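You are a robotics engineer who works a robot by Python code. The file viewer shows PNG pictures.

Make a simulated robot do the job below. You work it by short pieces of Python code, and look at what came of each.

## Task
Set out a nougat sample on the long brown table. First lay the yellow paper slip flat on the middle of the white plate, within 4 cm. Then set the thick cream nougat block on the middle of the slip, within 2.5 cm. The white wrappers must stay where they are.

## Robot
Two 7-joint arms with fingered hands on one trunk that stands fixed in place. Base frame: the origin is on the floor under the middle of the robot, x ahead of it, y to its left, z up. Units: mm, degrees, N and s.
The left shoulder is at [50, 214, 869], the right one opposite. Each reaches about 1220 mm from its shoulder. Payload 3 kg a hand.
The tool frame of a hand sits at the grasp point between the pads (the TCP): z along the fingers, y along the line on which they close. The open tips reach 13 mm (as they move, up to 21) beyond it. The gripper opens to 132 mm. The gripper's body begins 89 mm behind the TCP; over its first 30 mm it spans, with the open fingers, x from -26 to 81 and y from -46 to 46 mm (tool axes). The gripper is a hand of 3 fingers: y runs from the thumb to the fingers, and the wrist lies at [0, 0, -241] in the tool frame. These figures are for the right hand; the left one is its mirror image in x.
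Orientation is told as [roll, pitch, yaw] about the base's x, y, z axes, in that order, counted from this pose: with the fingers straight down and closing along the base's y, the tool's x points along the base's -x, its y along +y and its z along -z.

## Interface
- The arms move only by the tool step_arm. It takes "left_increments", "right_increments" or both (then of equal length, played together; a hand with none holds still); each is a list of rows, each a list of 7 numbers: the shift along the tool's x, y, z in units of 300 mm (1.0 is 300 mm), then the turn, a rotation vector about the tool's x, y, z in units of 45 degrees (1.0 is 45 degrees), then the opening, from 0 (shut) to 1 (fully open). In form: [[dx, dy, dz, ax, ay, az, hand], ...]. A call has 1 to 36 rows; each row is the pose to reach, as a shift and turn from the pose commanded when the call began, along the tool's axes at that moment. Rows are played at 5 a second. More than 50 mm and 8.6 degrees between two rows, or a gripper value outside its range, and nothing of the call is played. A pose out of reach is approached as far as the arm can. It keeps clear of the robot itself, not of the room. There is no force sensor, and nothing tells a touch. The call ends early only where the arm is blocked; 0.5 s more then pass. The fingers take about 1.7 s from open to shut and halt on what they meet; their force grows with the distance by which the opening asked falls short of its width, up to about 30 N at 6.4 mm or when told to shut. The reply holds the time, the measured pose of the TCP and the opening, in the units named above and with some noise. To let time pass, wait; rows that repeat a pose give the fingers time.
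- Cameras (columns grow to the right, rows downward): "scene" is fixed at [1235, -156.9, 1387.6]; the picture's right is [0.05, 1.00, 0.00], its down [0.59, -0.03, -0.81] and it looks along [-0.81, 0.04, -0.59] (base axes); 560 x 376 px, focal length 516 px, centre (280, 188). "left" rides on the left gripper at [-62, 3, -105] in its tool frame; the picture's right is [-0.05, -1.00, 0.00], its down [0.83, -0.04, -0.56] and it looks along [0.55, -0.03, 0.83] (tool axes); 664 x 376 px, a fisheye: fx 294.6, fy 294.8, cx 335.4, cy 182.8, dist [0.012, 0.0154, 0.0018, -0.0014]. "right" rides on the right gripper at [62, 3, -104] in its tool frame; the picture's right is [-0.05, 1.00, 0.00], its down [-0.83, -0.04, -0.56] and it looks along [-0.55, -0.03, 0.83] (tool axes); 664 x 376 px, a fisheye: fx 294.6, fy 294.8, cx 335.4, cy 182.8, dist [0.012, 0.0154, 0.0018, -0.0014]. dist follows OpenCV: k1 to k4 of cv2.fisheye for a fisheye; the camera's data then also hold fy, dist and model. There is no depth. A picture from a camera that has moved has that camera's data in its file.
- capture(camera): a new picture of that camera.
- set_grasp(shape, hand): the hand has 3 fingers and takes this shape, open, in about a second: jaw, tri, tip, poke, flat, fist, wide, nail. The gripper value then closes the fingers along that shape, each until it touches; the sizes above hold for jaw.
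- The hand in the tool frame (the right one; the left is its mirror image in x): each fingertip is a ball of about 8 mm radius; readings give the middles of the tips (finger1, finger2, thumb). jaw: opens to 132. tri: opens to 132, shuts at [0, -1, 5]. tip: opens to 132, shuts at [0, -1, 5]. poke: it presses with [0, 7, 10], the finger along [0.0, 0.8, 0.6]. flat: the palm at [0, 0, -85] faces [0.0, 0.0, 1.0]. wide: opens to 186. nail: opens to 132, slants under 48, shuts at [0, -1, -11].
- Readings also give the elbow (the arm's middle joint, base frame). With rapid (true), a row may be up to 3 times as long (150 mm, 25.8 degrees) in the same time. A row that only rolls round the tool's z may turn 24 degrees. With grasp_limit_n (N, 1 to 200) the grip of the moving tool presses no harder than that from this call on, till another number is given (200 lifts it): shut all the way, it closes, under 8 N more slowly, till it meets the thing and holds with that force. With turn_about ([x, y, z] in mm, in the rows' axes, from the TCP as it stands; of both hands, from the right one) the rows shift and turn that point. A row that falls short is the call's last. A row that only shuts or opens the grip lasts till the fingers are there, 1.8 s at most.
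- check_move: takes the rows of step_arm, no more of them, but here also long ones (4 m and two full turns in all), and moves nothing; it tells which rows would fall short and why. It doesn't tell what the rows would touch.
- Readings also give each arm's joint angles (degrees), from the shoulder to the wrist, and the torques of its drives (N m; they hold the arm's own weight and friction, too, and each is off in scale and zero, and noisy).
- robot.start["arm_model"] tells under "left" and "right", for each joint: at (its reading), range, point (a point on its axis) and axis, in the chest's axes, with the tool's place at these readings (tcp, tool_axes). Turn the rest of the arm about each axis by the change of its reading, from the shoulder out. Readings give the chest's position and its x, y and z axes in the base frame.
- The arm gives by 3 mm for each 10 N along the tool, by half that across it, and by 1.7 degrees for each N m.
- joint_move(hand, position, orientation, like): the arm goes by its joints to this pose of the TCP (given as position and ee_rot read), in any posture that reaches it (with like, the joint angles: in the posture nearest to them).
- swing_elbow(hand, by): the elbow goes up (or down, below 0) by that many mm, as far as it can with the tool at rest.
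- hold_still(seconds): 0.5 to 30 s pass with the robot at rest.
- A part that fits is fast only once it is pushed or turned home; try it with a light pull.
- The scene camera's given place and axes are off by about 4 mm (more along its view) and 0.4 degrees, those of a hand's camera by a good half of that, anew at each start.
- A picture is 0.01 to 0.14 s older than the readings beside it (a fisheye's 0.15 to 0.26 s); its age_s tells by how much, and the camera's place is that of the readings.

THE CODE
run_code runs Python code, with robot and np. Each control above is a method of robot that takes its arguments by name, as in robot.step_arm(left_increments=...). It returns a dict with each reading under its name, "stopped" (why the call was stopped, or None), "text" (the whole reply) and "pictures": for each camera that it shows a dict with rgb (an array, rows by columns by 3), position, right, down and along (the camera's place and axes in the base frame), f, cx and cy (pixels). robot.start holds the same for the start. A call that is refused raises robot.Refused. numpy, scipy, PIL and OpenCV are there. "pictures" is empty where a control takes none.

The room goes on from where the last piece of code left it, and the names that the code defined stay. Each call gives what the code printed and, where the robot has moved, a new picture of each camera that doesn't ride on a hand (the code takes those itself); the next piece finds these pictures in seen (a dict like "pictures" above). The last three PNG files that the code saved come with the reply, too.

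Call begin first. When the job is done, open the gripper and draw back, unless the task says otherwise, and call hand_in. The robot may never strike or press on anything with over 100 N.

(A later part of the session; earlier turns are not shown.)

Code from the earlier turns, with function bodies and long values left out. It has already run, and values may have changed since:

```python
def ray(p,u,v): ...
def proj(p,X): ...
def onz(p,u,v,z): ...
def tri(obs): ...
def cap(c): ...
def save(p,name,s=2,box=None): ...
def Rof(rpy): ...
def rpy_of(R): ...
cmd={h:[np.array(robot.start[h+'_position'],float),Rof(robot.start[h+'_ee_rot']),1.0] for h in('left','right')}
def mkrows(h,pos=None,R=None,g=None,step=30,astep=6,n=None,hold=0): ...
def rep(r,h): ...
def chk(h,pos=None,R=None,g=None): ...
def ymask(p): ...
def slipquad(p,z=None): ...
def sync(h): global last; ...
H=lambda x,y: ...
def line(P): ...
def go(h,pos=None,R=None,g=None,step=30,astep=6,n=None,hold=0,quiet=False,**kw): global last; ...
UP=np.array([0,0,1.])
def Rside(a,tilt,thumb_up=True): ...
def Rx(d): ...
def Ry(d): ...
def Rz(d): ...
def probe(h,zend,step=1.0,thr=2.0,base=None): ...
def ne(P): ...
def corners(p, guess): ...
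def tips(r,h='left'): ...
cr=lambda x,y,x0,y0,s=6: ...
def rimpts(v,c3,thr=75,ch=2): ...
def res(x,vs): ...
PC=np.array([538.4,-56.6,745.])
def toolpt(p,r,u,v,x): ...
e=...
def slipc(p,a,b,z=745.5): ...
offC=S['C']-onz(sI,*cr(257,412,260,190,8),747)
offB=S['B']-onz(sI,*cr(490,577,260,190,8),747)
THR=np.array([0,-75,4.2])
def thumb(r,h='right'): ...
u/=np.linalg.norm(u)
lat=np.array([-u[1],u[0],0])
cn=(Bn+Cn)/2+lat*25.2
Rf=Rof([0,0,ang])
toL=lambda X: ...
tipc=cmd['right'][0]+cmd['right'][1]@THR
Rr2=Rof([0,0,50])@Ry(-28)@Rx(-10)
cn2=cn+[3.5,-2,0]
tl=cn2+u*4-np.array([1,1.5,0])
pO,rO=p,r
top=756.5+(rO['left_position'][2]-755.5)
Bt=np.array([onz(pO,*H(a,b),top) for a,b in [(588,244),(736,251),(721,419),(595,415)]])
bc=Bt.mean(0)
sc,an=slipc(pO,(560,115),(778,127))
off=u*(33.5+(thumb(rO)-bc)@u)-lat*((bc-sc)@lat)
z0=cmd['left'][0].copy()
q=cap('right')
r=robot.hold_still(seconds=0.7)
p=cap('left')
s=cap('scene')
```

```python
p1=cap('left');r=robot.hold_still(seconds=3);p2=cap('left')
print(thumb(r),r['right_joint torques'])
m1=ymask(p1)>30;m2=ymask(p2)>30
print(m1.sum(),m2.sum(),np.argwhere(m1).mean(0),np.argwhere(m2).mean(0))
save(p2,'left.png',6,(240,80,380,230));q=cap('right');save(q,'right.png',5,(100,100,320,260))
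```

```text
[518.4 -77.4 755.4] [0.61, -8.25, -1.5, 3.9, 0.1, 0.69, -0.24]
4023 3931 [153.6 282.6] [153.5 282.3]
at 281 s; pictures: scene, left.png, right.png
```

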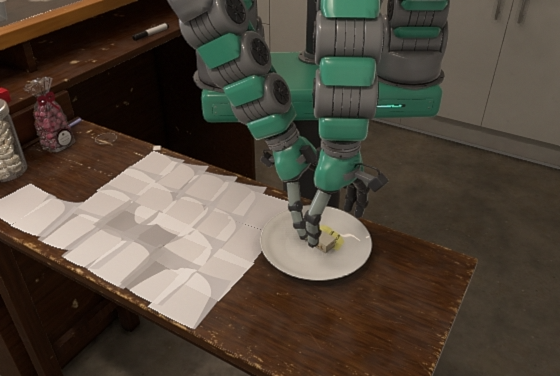

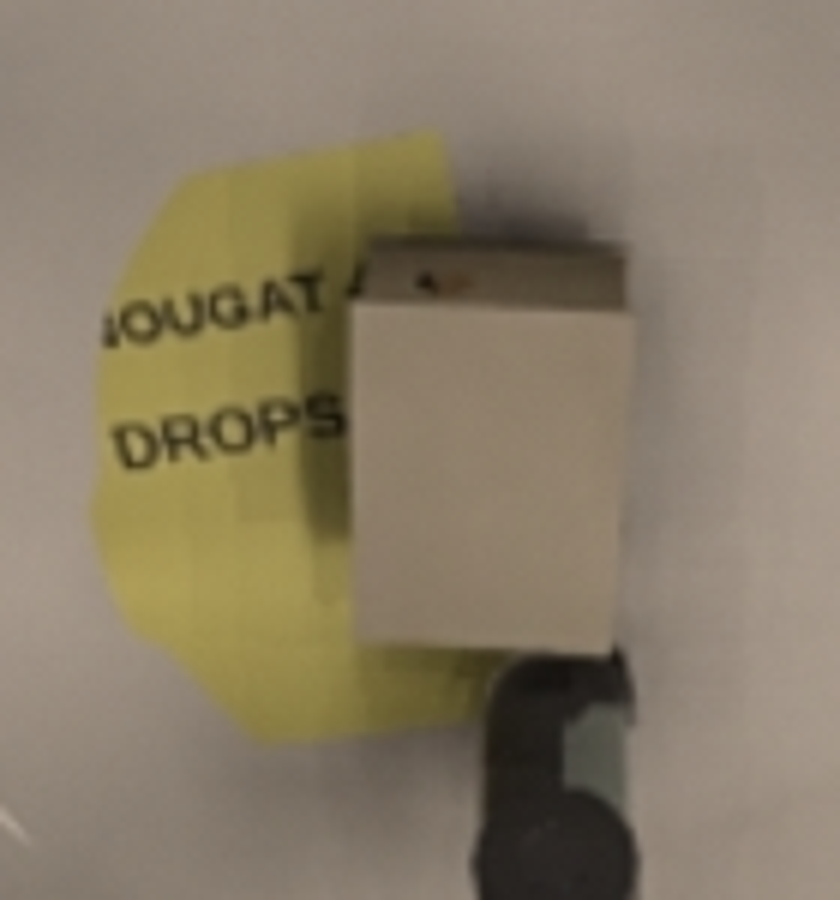

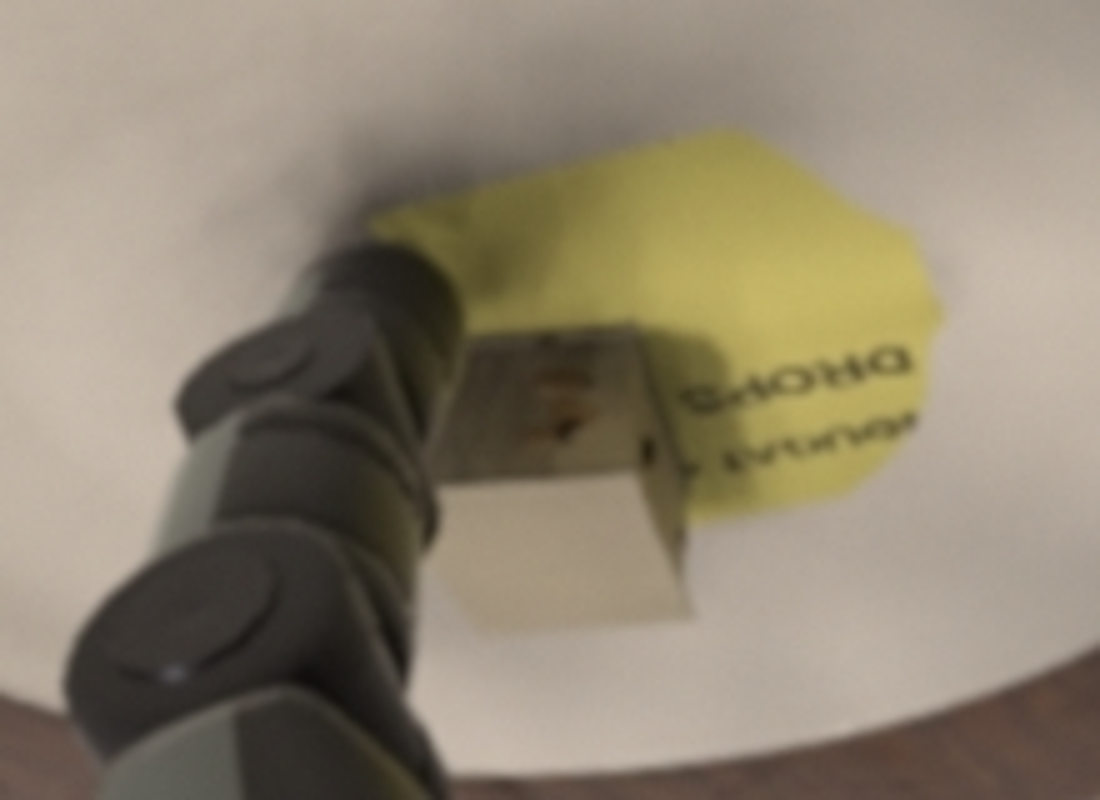

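```python
go('right',cmd['right'][0]+UP*10-u*4,step=3)
go('right',cmd['right'][0]+UP*30-u*35,step=8)
r=robot.hold_still(seconds=0.6);p=cap('left');save(p,'left.png',6,(240,80,380,230));pP=p
s=cap('scene');save(s,'b.png',8,(260,190,380,290))
Bt=np.array([onz(p,*cr(a,b,240,80,6),762.3) for a,b in [(349,301),(637,313),(615,656),(357,641)]]);print(Bt,Bt.mean(0),[np.linalg.norm(Bt[i]-Bt[i-1]) for i in range(4)])
e=(Bt[0]+Bt[1]-Bt[2]-Bt[3]);print(np.degrees(np.arctan2(e[1],e[0])))
```

```text
time: 280.9
left_position: [562.8, -28.5, 818.3]
left_ee_rot: [0.3, 0.1, 44.6]
left_width: 88.2
left_shape: jaw
left_fingertips: [[-12.7, 54.2, 4.4], [13.0, 53.8, 4.9], [0.1, -54.9, 4.6]]
left_joint angles: [-2.9, 11.3, -24.5, 21.7, 47.2, 19.6, 140.6]
left_joint torques: [-0.02, -16.44, 5.41, -4.13, -0.1, -0.17, 0.13]
left_elbow: [374.7, -10.4, 1263.8]
right_position: [457.7, -37.5, 770.4]
right_ee_rot: [10.1, -27.7, 50.4]
right_width: 131.1
right_shape: jaw
right_fingertips: [[12.2, 73.9, 5.8], [-11.3, 73.9, 4.4], [0.0, -74.1, 4.0]]
right_joint angles: [-3.9, 9.5, 17.2, 36.7, 10.8, -0.8, -168.5]
right_joint torques: [0.78, -8.08, -1.79, 4.15, 0.1, 0.76, -0.2]
right_elbow: [379.9, -287.1, 1234.1]
right hand out of reach, approached as far as the arm can: row 1 (row 1: joint 4, 7 at its end (1 is at the shoulder); short by 4.0 mm and 0.0 degrees)
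right joints allow a turn about the tool's z of: [360.0, -120.0]
chest position: [0.7, 0.2, 953.6]
chest axes: [[1.0, 0.0, 0.0], [0.0, 1.0, 0.0], [0.0, 0.0, 1.0]]
Traceback (most recent call last):
  File "code63", line 2, in <module>
    go('right',cmd['right'][0]+UP*10-u*4,step=3)
    ~~^^^^^^^^^^^^^^^^^^^^^^^^^^^^^^^^^^^^^^^^^^
  File "code8", line 9, in go
    print(r['text']); raise RuntimeError('stopped or short')
                      ^^^^^^^^^^^^^^^^^^^^^^^^^^^^^^^^^^^^^^
RuntimeError: stopped or short
at 281 s; pictures: scene
```

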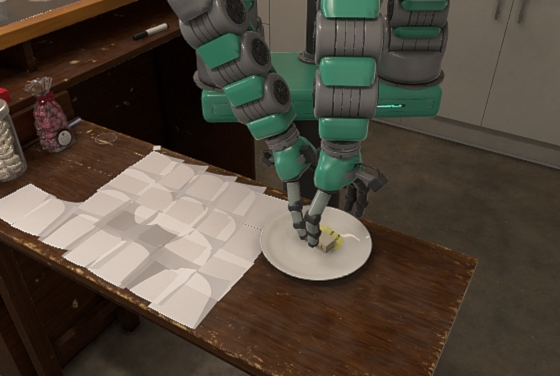

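```python
cmd['right'][0]=np.array([456.5,-36.7,769.6]);cmd['right'][1]=Rr2
for dv in (UP*10,UP*10-lat*5,UP*10-lat*10,UP*30-lat*25-u*15,UP*50-lat*60-u*40):
    print(dv,chk('right',cmd['right'][0]+dv).split('\n')[0])
```

```text
[ 0.  0. 10.] every row is in reach
[ 3.5 -3.6 10. ] every row is in reach
[ 7.  -7.1 10. ] every row is in reach
[  6.8 -28.3  30. ] every row is in reach
[ 13.5 -70.8  50. ] every row is in reach
at 281 s; pictures: scene
```

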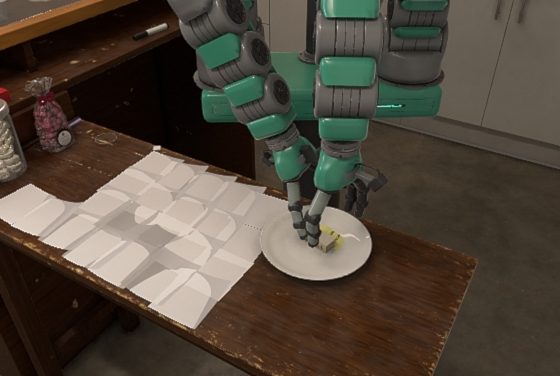

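```python
go('right',cmd['right'][0]+UP*10-lat*2,step=4)
go('right',cmd['right'][0]+UP*40-lat*45-u*35,step=9)
r=robot.hold_still(seconds=0.6);p=cap('left');save(p,'left.png',6,(240,80,380,230));pP=p
s=cap('scene');save(s,'b.png',8,(260,190,380,290))
Bt=np.array([onz(p,*cr(a,b,240,80,6),762.3) for a,b in [(349,301),(637,313),(615,656),(357,641)]]);print(Bt,Bt.mean(0),[np.linalg.norm(Bt[i]-Bt[i-1]) for i in range(4)])
e=(Bt[0]+Bt[1]-Bt[2]-Bt[3]);print(np.degrees(np.arctan2(e[1],e[0])))
```

```text
right t 282.0 pos [459.3, -37.6, 781.0] rot [10.3, -27.6, 50.3] w 131.9 err [1.4 0.5 1.4] stop None
right t 283.9 pos [464.9, -94.1, 821.0] rot [10.4, -27.6, 50.2] w 131.9 err [0.4 0.7 1.4] stop None
[[541.2 -18.7 762.3]
 [561.1 -38.8 762.3]
 [532.2 -67.8 762.3]
 [512.6 -47.3 762.3]] [536.8 -43.1 762.3] [np.float64(40.449360829970345), np.float64(28.27479764019221), np.float64(40.9502103145061), np.float64(28.398189829713075)]
45.10526681288077
at 285 s; pictures: scene, left.png, b.png
```

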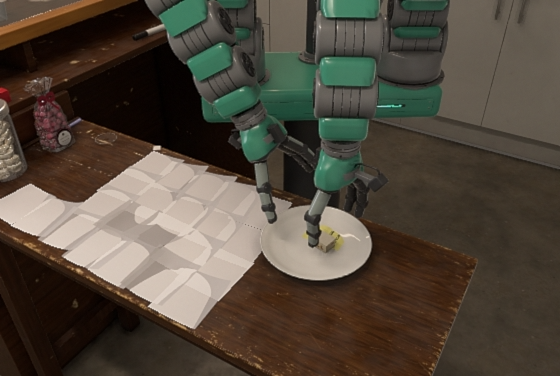

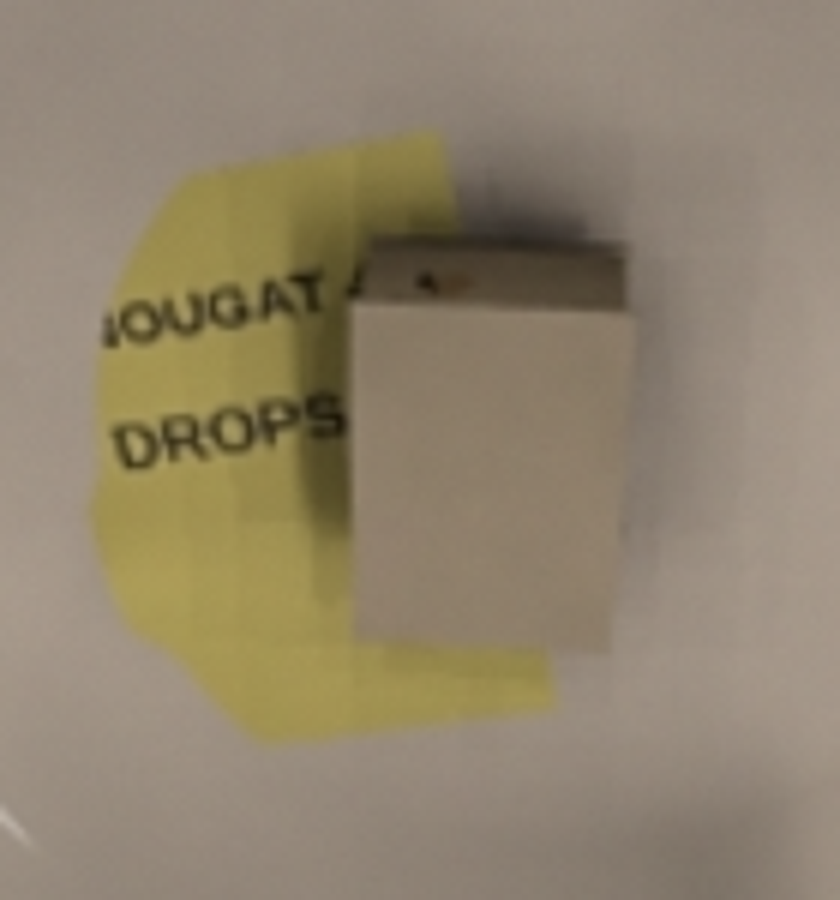

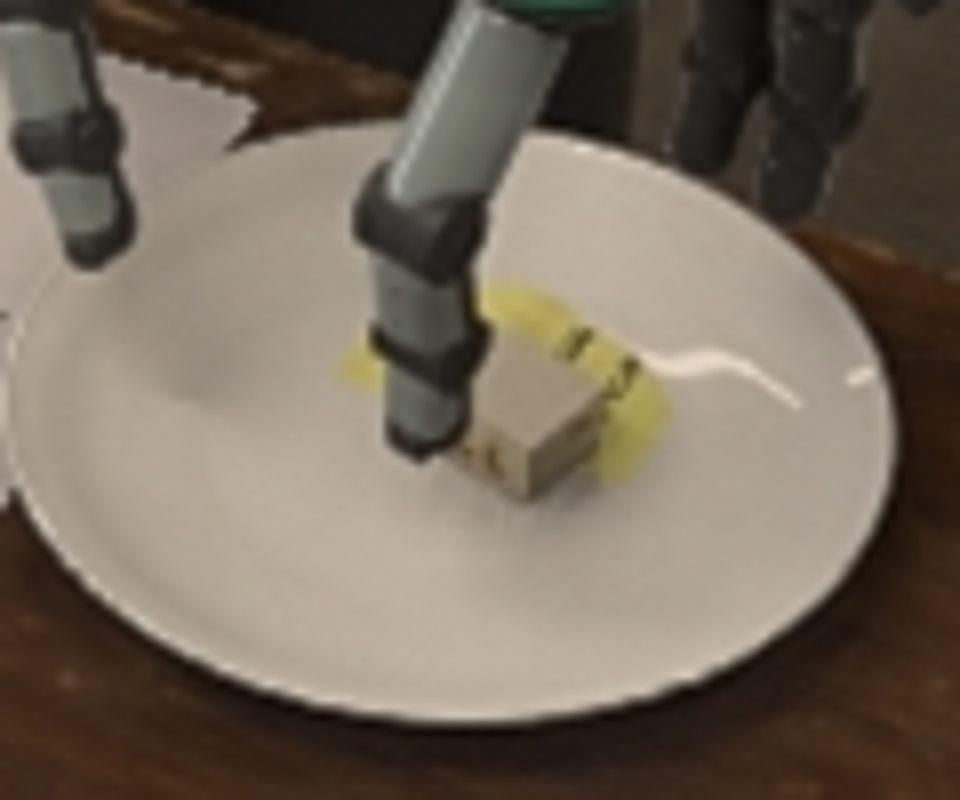

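```python
Rg=Rof([0,0,45])@Rx(-2)
go('left',[534.8,-45.8,790],Rg,g=0.36,step=7)
go('left',[534.8,-45.8,770],step=5)
r=robot.hold_still(seconds=0.6);rep(r,'left')
ez=r['left_position'][2]-770
go('left',[534.8,-45.8,763.6-ez],step=2)
r=robot.hold_still(seconds=0.6);rep(r,'left');print(tips(r),r['left_joint torques'])
p=cap('left');save(p,'left.png',4,(220,60,460,260));s=cap('scene');save(s,'b.png',8,(260,190,380,290))
```

```text
left t 286.2 pos [536.8, -45.3, 788.0] rot [1.9, -0.1, 45.2] w 50.5 err [ 2.   0.5 -2. ] stop None
left t 287.3 pos [535.8, -43.7, 768.0] rot [1.9, 0.0, 45.0] w 47.0 err [ 1.   2.1 -2. ] stop None
left t 287.9 pos [536.0, -44.8, 769.9] rot [1.9, -0.1, 45.0] w 47.0 err [ 1.2  1.  -0.1] stop None
left t 289.0 pos [534.7, -43.9, 762.1] rot [1.9, -0.1, 45.0] w 47.0 err [-0.1  1.9 -1.6] stop None
left t 289.6 pos [534.9, -44.0, 762.2] rot [1.9, -0.1, 45.0] w 47.0 err [ 0.1  1.8 -1.5] stop None
[[520.  -12.5 757.4]
 [504.3 -30.4 757.1]
 [558.4 -67.7 757.5]] [-0.43, -17.17, 4.56, -2.71, -0.05, -0.09, 0.13]
at 290 s; pictures: scene, left.png, b.png
```

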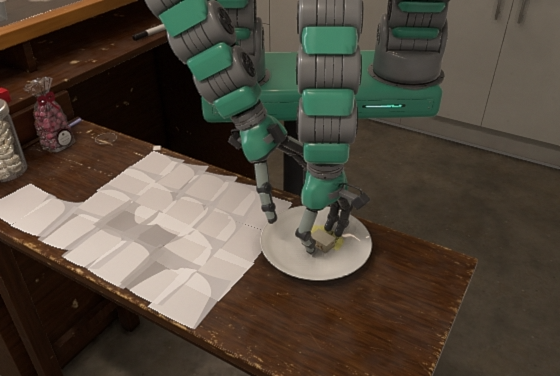

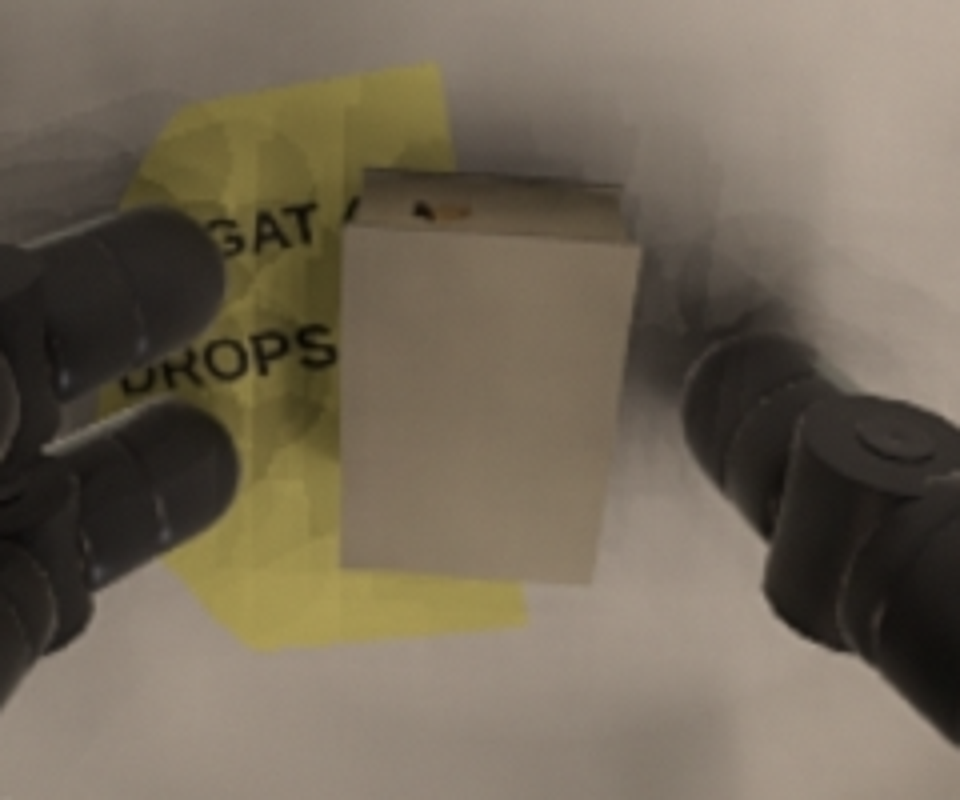

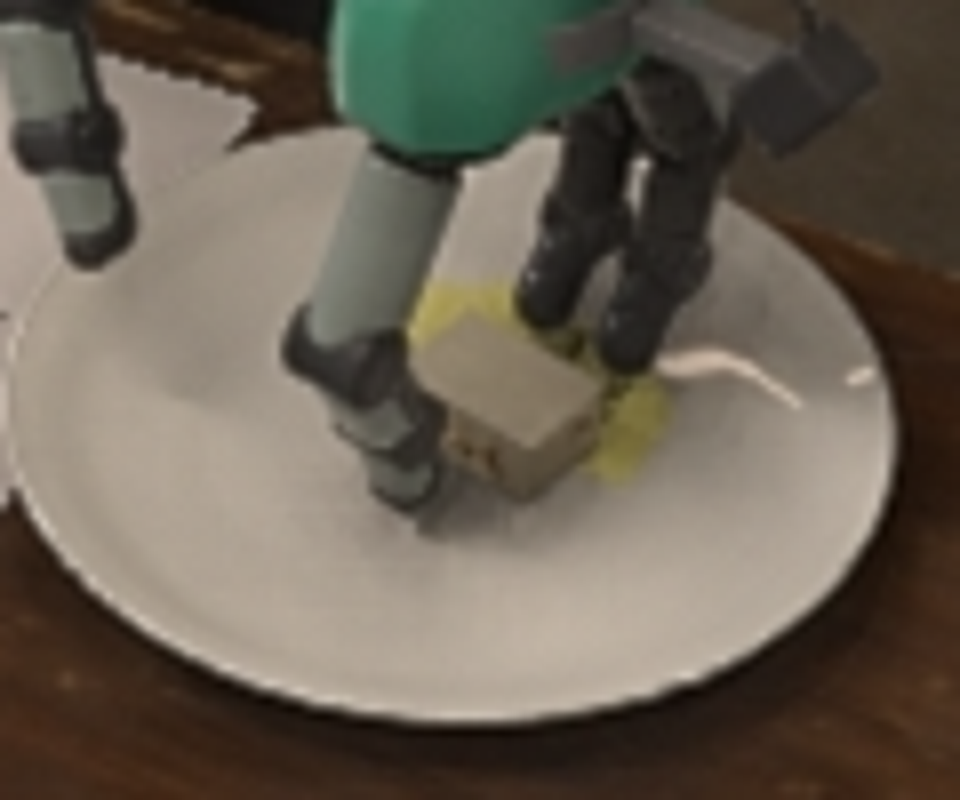

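```python
go('left',cmd['left'][0]-lat*2.5+UP*1.4,n=2)
r=robot.hold_still(seconds=0.5);rep(r,'left')
go('left',g=0.0,n=1,hold=6,grasp_limit_n=5)
r=robot.hold_still(seconds=0.6);rep(r,'left');print(tips(r),r['left_joint torques']);rG2=r
save(cap('left'),'a.png',4,(220,60,460,260))
go('left',cmd['left'][0]+UP*12,step=4)
r=robot.hold_still(seconds=0.6);rep(r,'left')
p=cap('left');save(p,'left.png',4,(220,60,460,260));s=cap('scene');save(s,'b.png',8,(260,190,380,290))
```

```text
left t 290.3 pos [536.8, -46.1, 764.8] rot [1.9, -0.1, 45.0] w 47.0 err [ 0.2  1.5 -0.3] stop None
left t 290.8 pos [536.5, -46.0, 764.7] rot [1.9, -0.1, 45.0] w 47.0 err [-0.1  1.6 -0.4] stop None
left t 293.4 pos [536.4, -46.0, 764.6] rot [1.9, -0.1, 45.0] w 23.9 err [-0.2  1.6 -0.5] stop None
left t 294.0 pos [536.5, -46.0, 764.6] rot [1.9, -0.1, 45.0] w 23.9 err [-0.1  1.6 -0.5] stop None
[[530.8 -23.9 760.1]
 [515.  -39.9 760.3]
 [552.  -61.1 760.3]] [-0.21, -17.0, 4.57, -3.06, -0.02, -0.13, 0.14]
left t 294.9 pos [538.3, -45.3, 775.7] rot [1.8, -0.1, 45.0] w 23.9 err [ 1.7  2.3 -1.4] stop None
left t 295.5 pos [538.1, -45.2, 775.2] rot [1.9, -0.1, 45.0] w 23.9 err [ 1.5  2.4 -1.9] stop None
at 296 s; pictures: scene, a.png, left.png, b.png
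```

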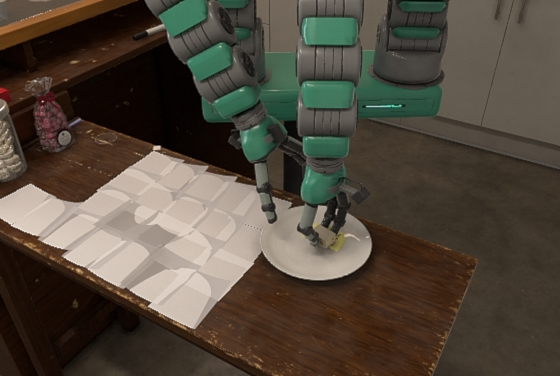

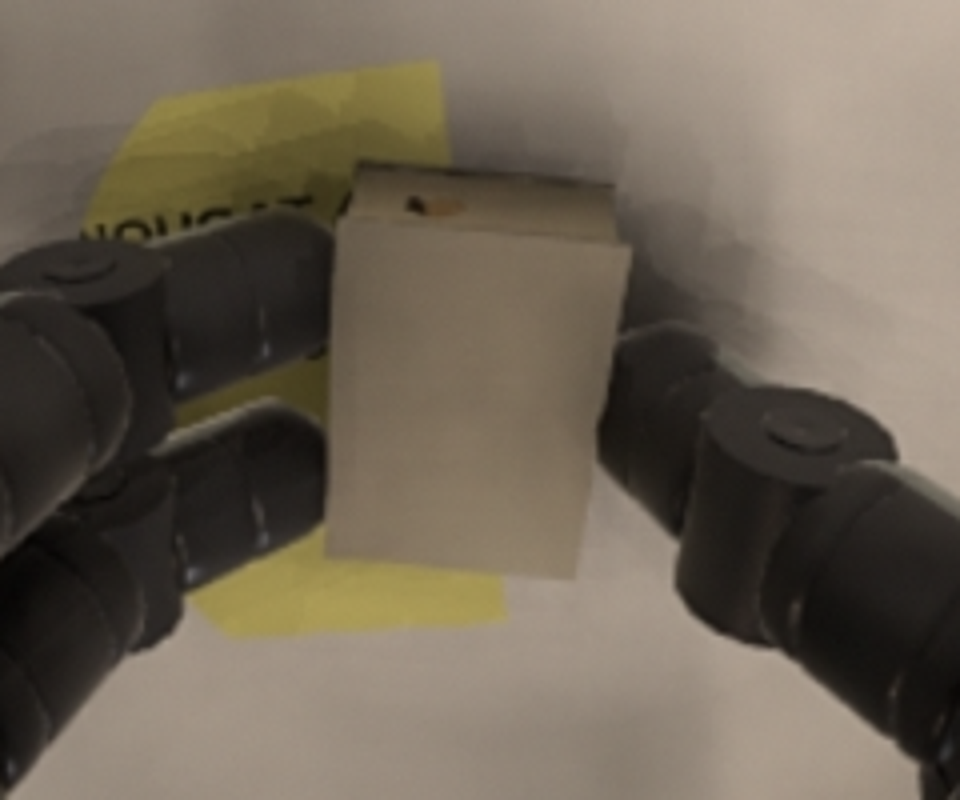

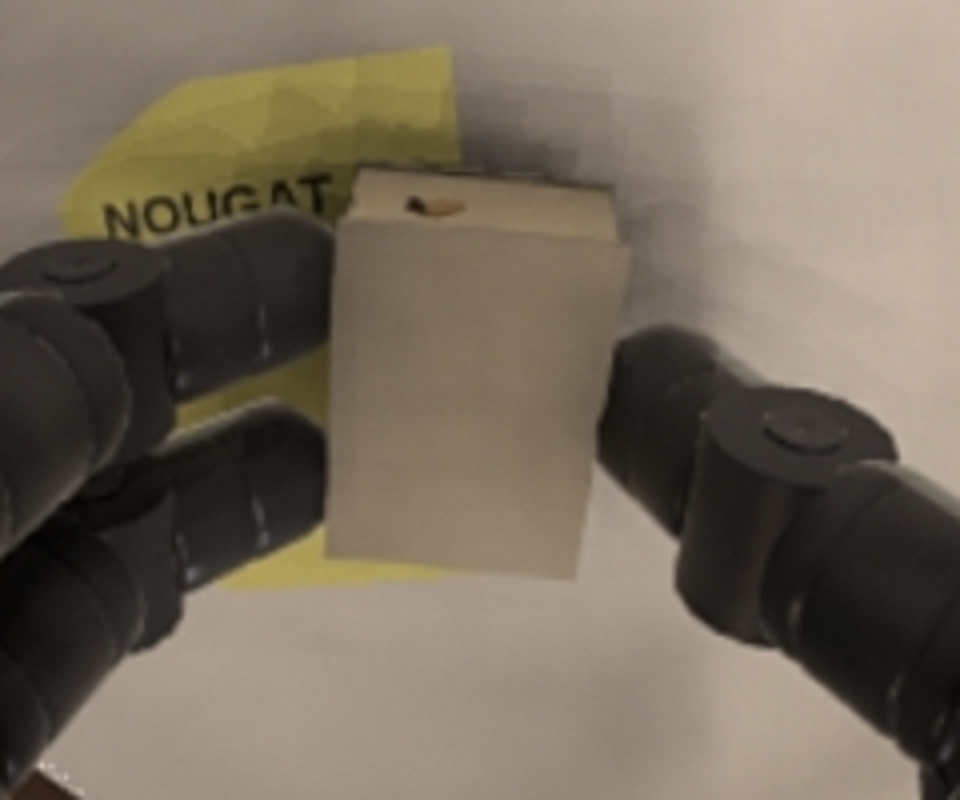

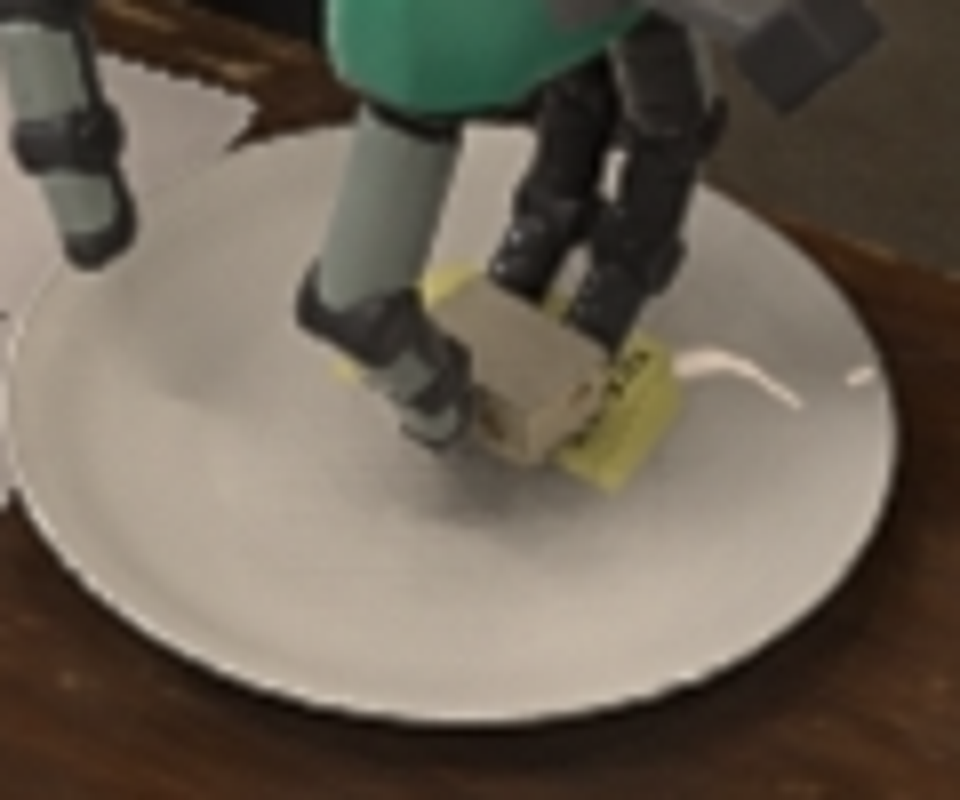

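```python
go('left',cmd['left'][0]+UP*22,step=6)
print(chk('left',[625,30,797],Rof([0,0,-30])@Rx(-2)))
go('left',[625,30,797],Rof([0,0,-30])@Rx(-2),step=9,astep=4)
r=robot.hold_still(seconds=0.6);rep(r,'left')
p=cap('left');save(p,'left.png');s=cap('scene');save(s,'b.png',8,(260,190,380,290));q=cap('right');save(q,'right.png')
```

```text
left t 296.8 pos [537.3, -46.1, 797.9] rot [1.9, -0.1, 45.0] w 23.8 err [ 0.7  1.5 -1.2] stop None
every row is in reach
left fingertips at the last pose, as now bent (base frame): [[646.0, 42.0, 791.0], [626.0, 55.0, 792.0], [615.0, 12.0, 791.0]]
left t 301.1 pos [626.2, 32.0, 796.6] rot [2.1, -0.3, -30.1] w 23.8 err [ 1.2  2.  -0.4] stop None
left t 301.7 pos [626.4, 31.9, 796.3] rot [2.0, -0.3, -30.0] w 24.0 err [ 1.4  1.9 -0.7] stop None
at 302 s; pictures: scene, left.png, b.png, right.png
```

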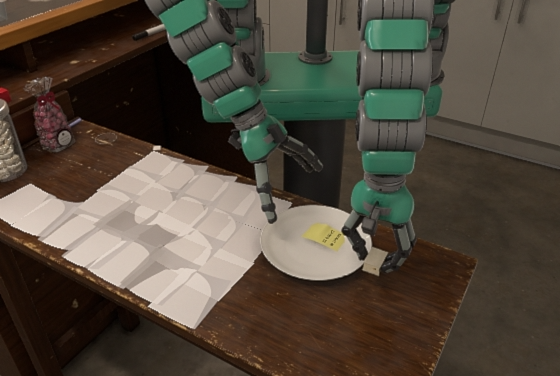

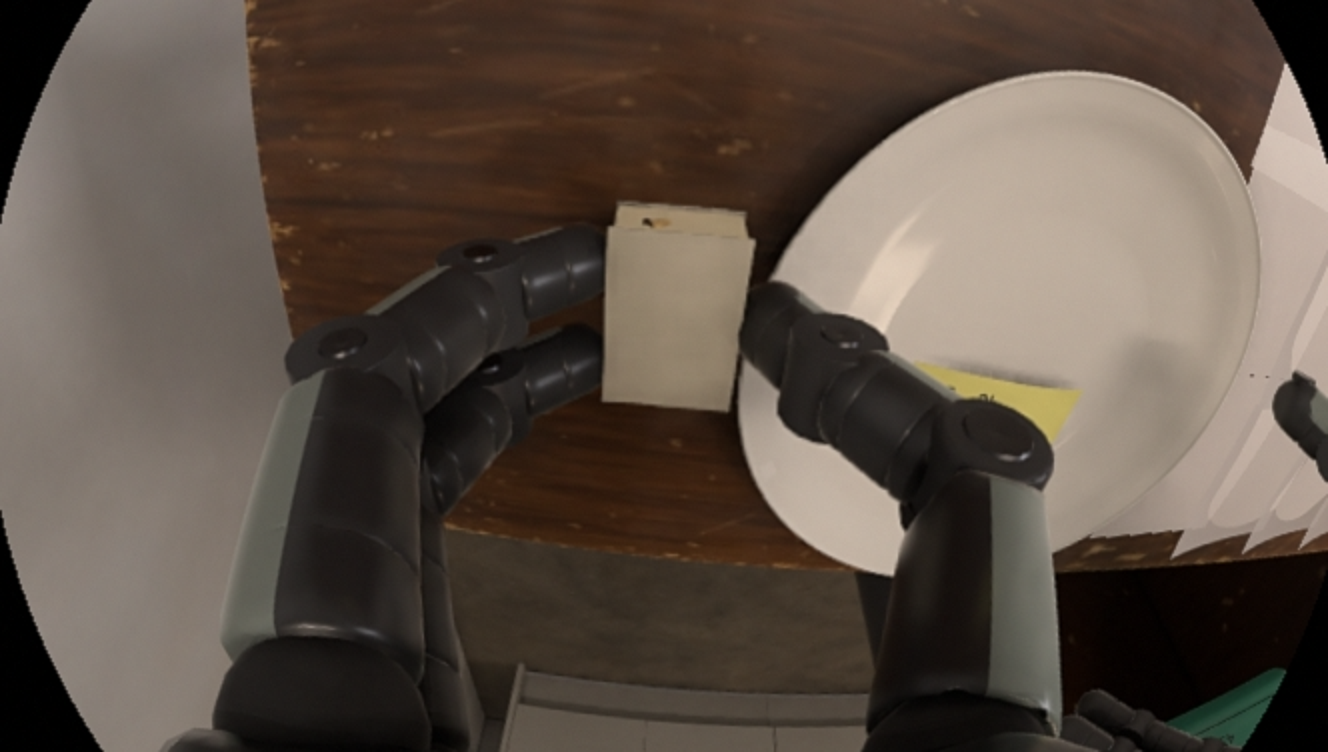

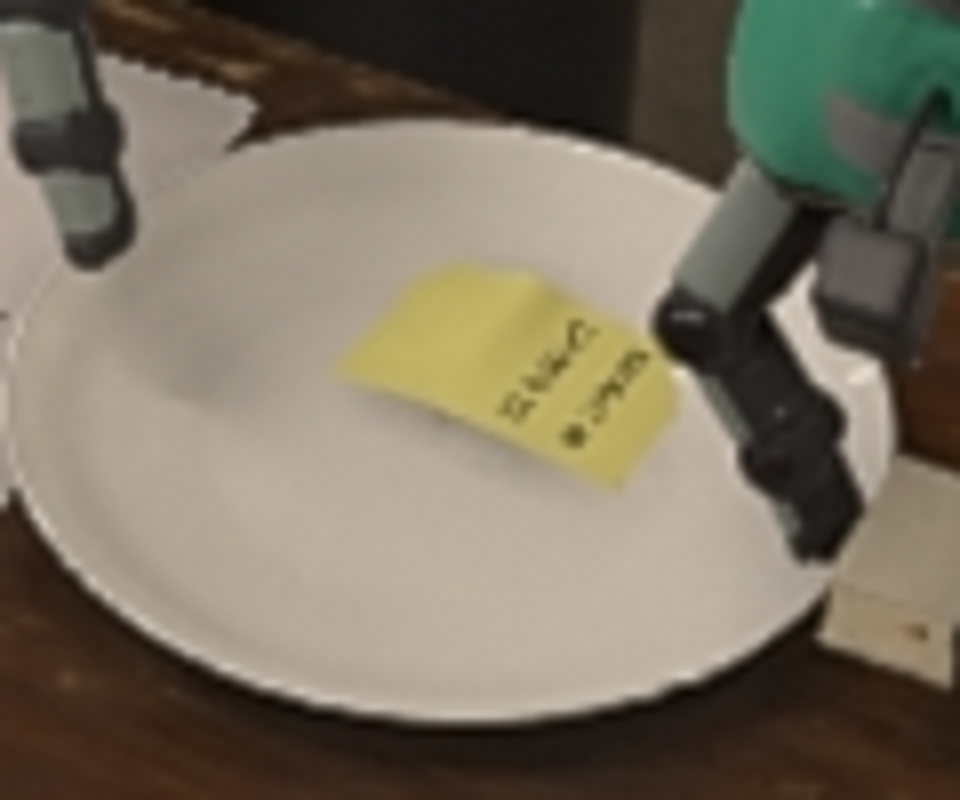

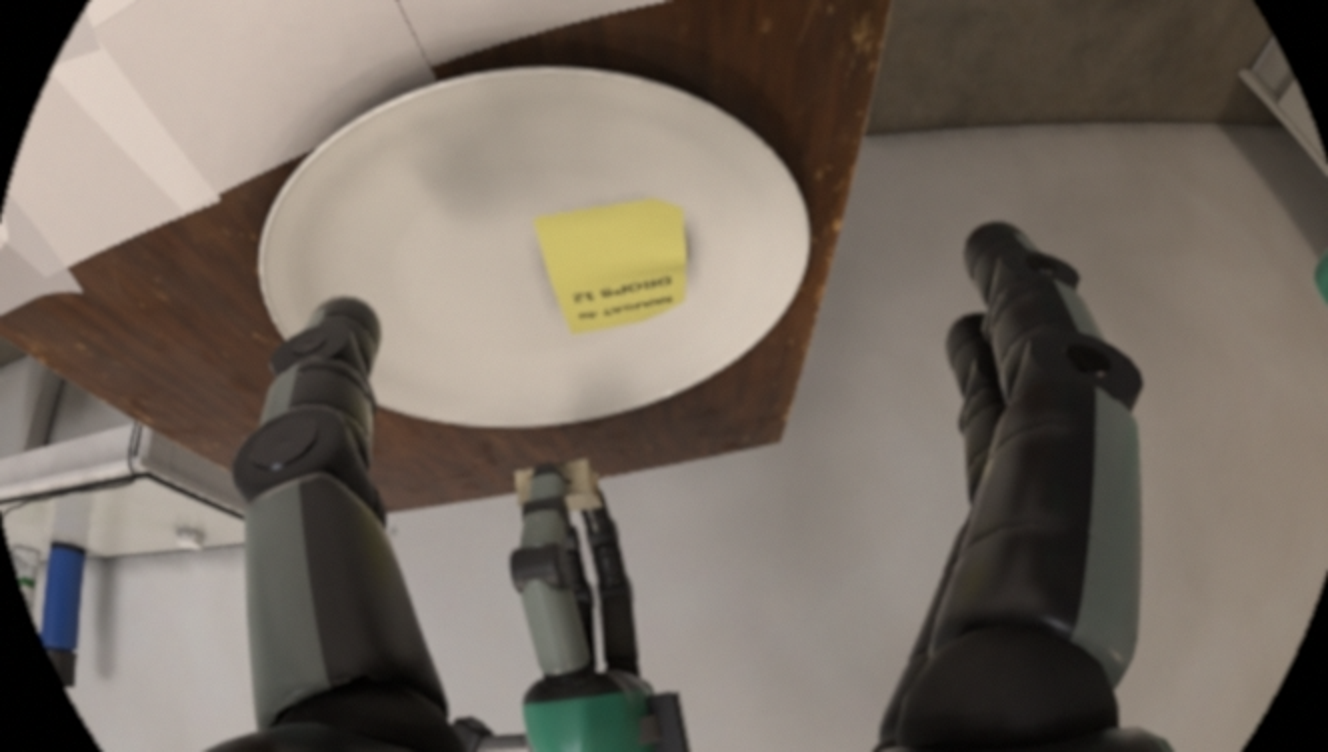

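```python
def scene_slip(s,c,b):
    Cn=onz(s,*cr(*c,260,190,8),747)+offC;Bn=onz(s,*cr(*b,260,190,8),747)+offB
    u=(Bn-Cn);u[2]=0;u/=np.linalg.norm(u);lat=np.array([-u[1],u[0],0])
    return (Bn+Cn)/2+lat*25.2,u,lat,np.degrees(np.arctan2(u[1],u[0]))
cn,u,lat,ang=scene_slip(s,(330,374),(620,493));print(cn,cn-PC,ang)
Rr3=Rof([0,0,48])@Ry(-22)@Rx(-10)
pin=cn-u*8-lat*4;print(pin)
t=np.array([pin[0],pin[1],775])-Rr3@THR
print(chk('right',t,Rr3).split('\n')[0]);print(chk('right',t-UP*22,Rr3).split('\n')[0])
go('right',t,Rr3,step=9)
go('right',t-UP*16,step=4)
probe('right',cmd['right'][0][2]-9,step=1.0,thr=1.2)
q=cap('right');save(q,'right.png');s=cap('scene');save(s,'b.png',8,(260,190,380,290))
```

```text
[516.  -37.8 747.3] [-22.4  18.8   2.3] 55.177033736191426
[514.7 -46.7 747.3]
every row is in reach
every row is in reach
right t 304.5 pos [458.2, -1.5, 790.6] rot [10.1, -21.7, 48.2] w 131.9 err [ 2.2  1.  -0.3] stop None
right t 305.6 pos [457.0, -0.9, 774.8] rot [10.1, -21.6, 48.3] w 131.9 err [ 1.   1.6 -0.1] stop None
773.9 [457.8, -1.5, 775.5] 1.6 [10.1, -21.7, 48.3] 131.9 [517.1 -45.9 760. ] [-11.47, 1.06, -0.06]
772.9 [457.2, -1.4, 772.9] -0.0 [10.1, -21.7, 48.3] 131.9 [516.5 -45.8 757.4] [-11.22, 1.2, -0.11]
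771.9 [458.0, -2.3, 772.7] 0.8 [10.1, -21.6, 48.3] 131.9 [517.3 -46.7 757.2] [-11.59, 1.02, -0.12]
770.9 [457.0, -2.5, 771.5] 0.6 [10.0, -21.7, 48.3] 131.9 [515.8 -47.  755.2] [-11.2, 1.8, -0.09]
769.9 [458.2, -2.2, 769.7] -0.2 [9.8, -21.7, 48.3] 131.9 [517.  -46.8 753.6] [-9.13, 3.4, 0.6]
touch
at 310 s; pictures: scene, right.png, b.png
```

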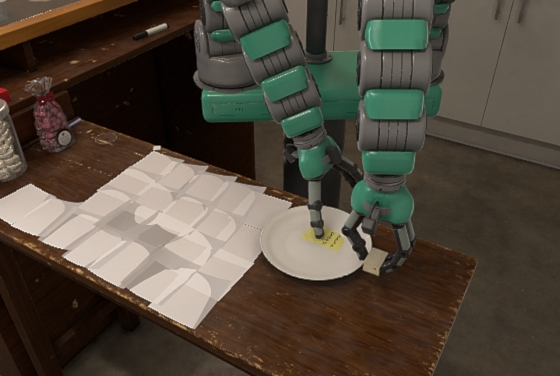

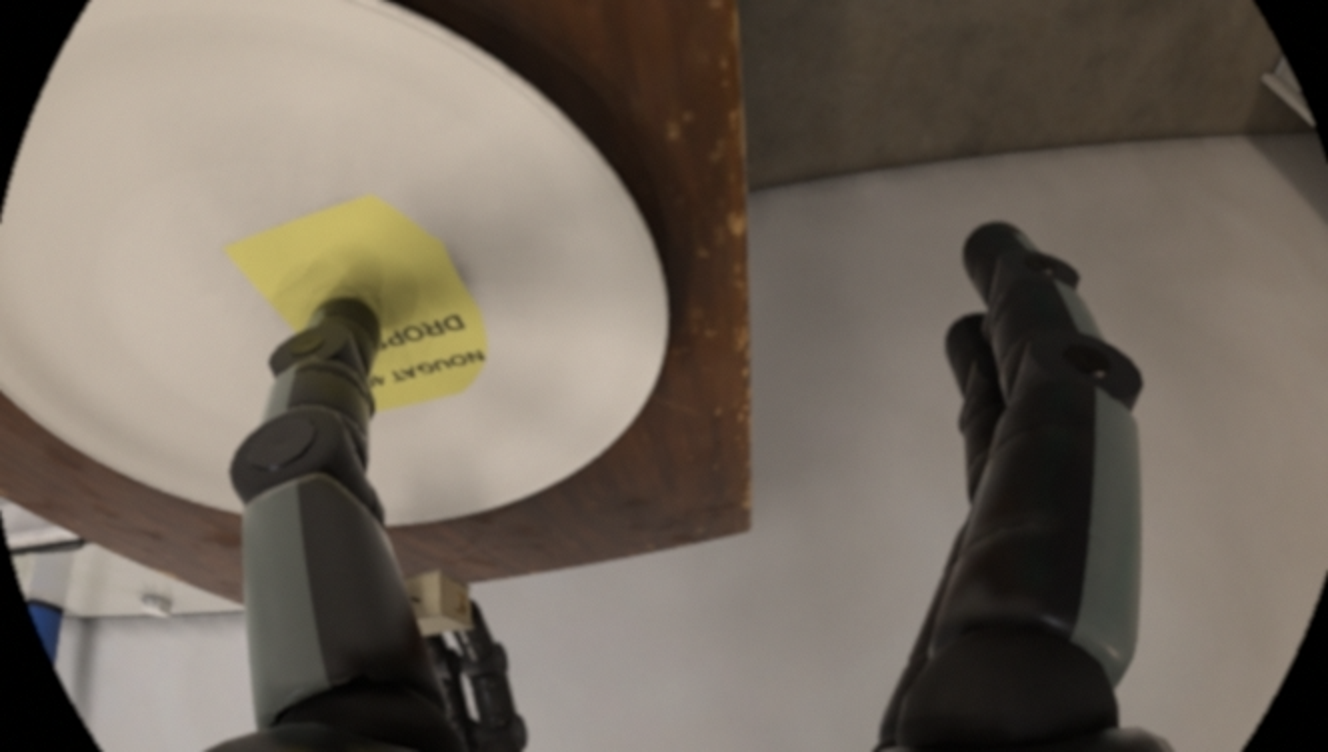

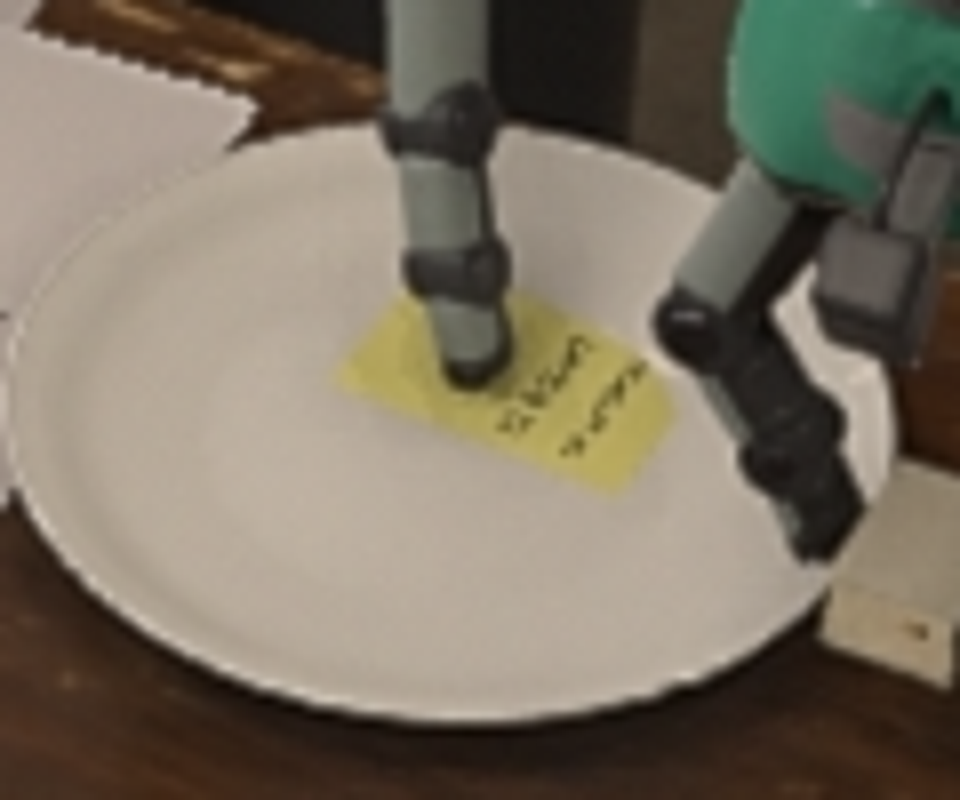

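```python
go('right',cmd['right'][0]+[22.4,-18.8,-0.4],step=2.5)
r=robot.hold_still(seconds=0.5);print(thumb(r),r['right_joint torques']);save(cap('scene'),'a.png',8,(260,190,380,290))
go('right',cmd['right'][0]+UP*12,step=4)
go('right',cmd['right'][0]+UP*40+[0,-70,0],step=10)
r=robot.hold_still(seconds=1.0)
q=cap('right');save(q,'right.png');s=cap('scene');save(s,'b.png',8,(260,190,380,290))
```

```text
right t 313.3 pos [479.8, -20.3, 770.9] rot [10.1, -21.8, 48.3] w 131.9 err [1.4 1.  1.4] stop None
[539.1 -64.  755. ] [1.04, -7.36, -1.99, 2.05, 0.18, 0.02, -0.21]
right t 314.9 pos [478.3, -20.4, 781.6] rot [10.5, -21.8, 48.0] w 132.0 err [-0.1  0.9  0.1] stop None
right t 317.1 pos [479.9, -91.1, 822.9] rot [10.6, -21.8, 48.1] w 132.0 err [1.5 0.2 1.4] stop None
at 318 s; pictures: scene, a.png, right.png, b.png
```

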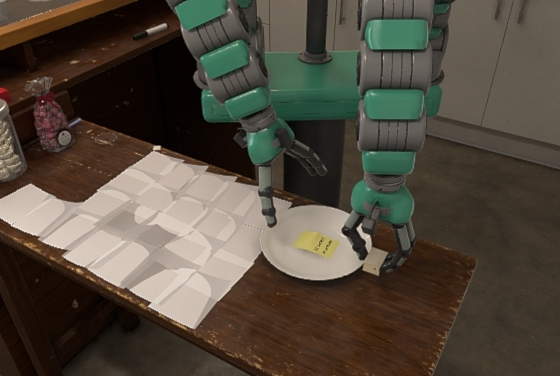

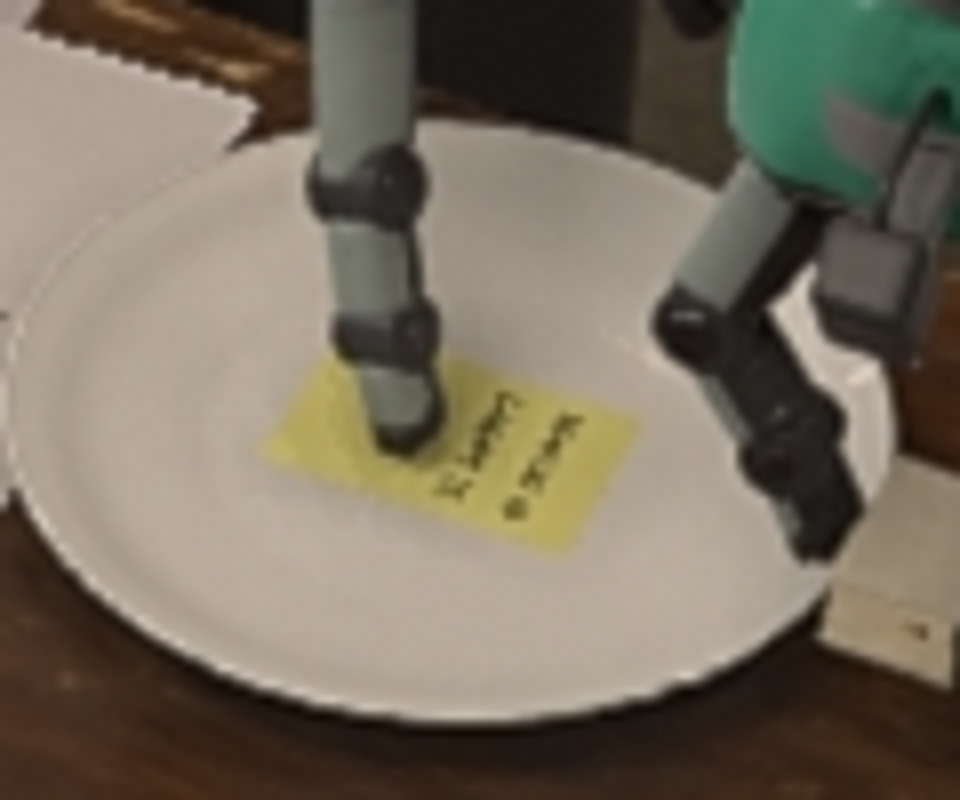

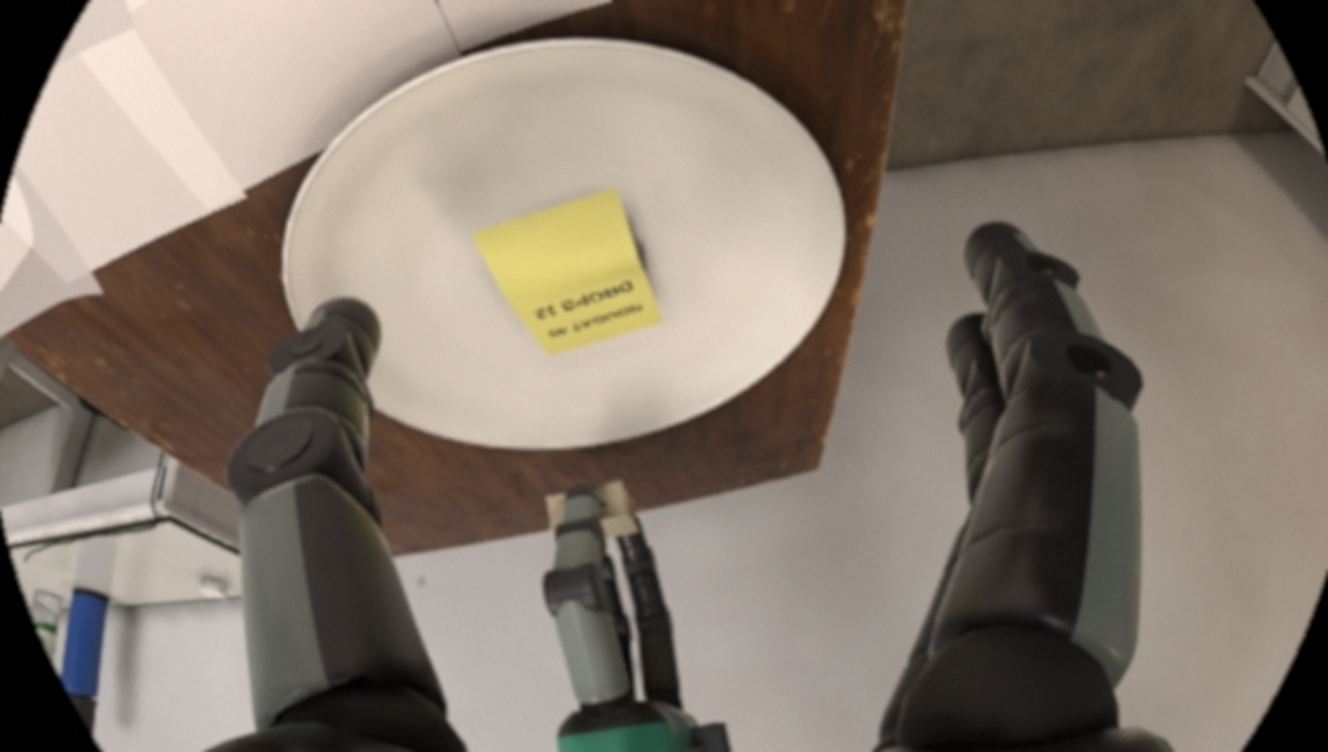

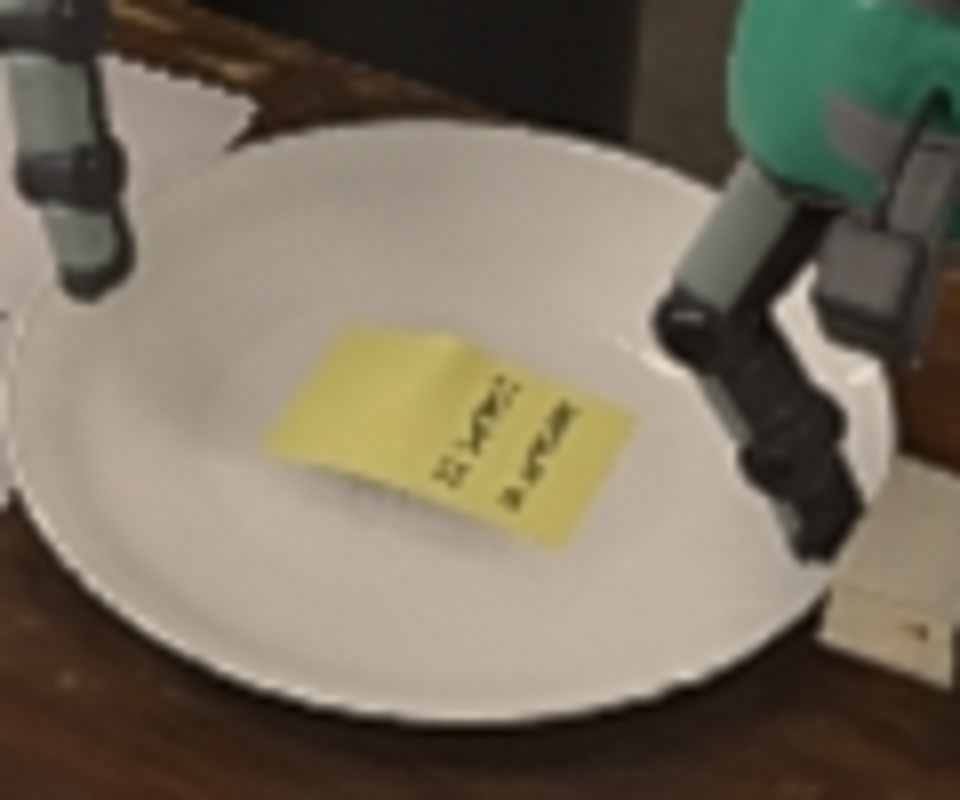

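```python
cn,u,lat,ang=scene_slip(s,(259,450),(560,549));print(cn,cn-PC,ang)
go('right',cmd['right'][0]+[-5,-75,10],step=12)
Rf=Rof([0,0,ang-90+2])@Rx(-2)
t=np.array([cn[0]-2,cn[1]-3,797])
print(chk('left',t,Rf).split('\n')[0])
go('left',t,Rf,step=8)
go('left',t-UP*14,step=4)
r=robot.hold_still(seconds=0.7);rep(r,'left');print(r['left_joint torques'])
p=cap('left');save(p,'left.png',4,(200,50,480,260));q=cap('right');save(q,'right.png');s=cap('scene');save(s,'b.png',8,(260,190,380,290));pQ,rQ=p,r
```

```text
[535.8 -57.1 747.3] [-2.6 -0.5  2.3] 61.29170891465463
right t 319.9 pos [476.3, -166.5, 831.4] rot [10.6, -21.8, 48.1] w 132.0 err [ 2.9 -0.2 -0.1] stop None
every row is in reach
left t 323.7 pos [535.3, -59.8, 797.6] rot [2.1, -0.1, -26.9] w 23.7 err [1.5 0.3 0.6] stop None
left t 324.8 pos [535.2, -58.9, 781.4] rot [2.0, 0.1, -26.9] w 23.7 err [ 1.4  1.2 -1.6] stop None
left t 325.5 pos [535.1, -58.9, 781.8] rot [2.0, 0.0, -26.9] w 23.7 err [ 1.3  1.2 -1.2] stop None
[-0.11, -17.64, 3.73, -3.6, -0.13, -0.11, 0.14]
at 326 s; pictures: scene, left.png, right.png, b.png
```

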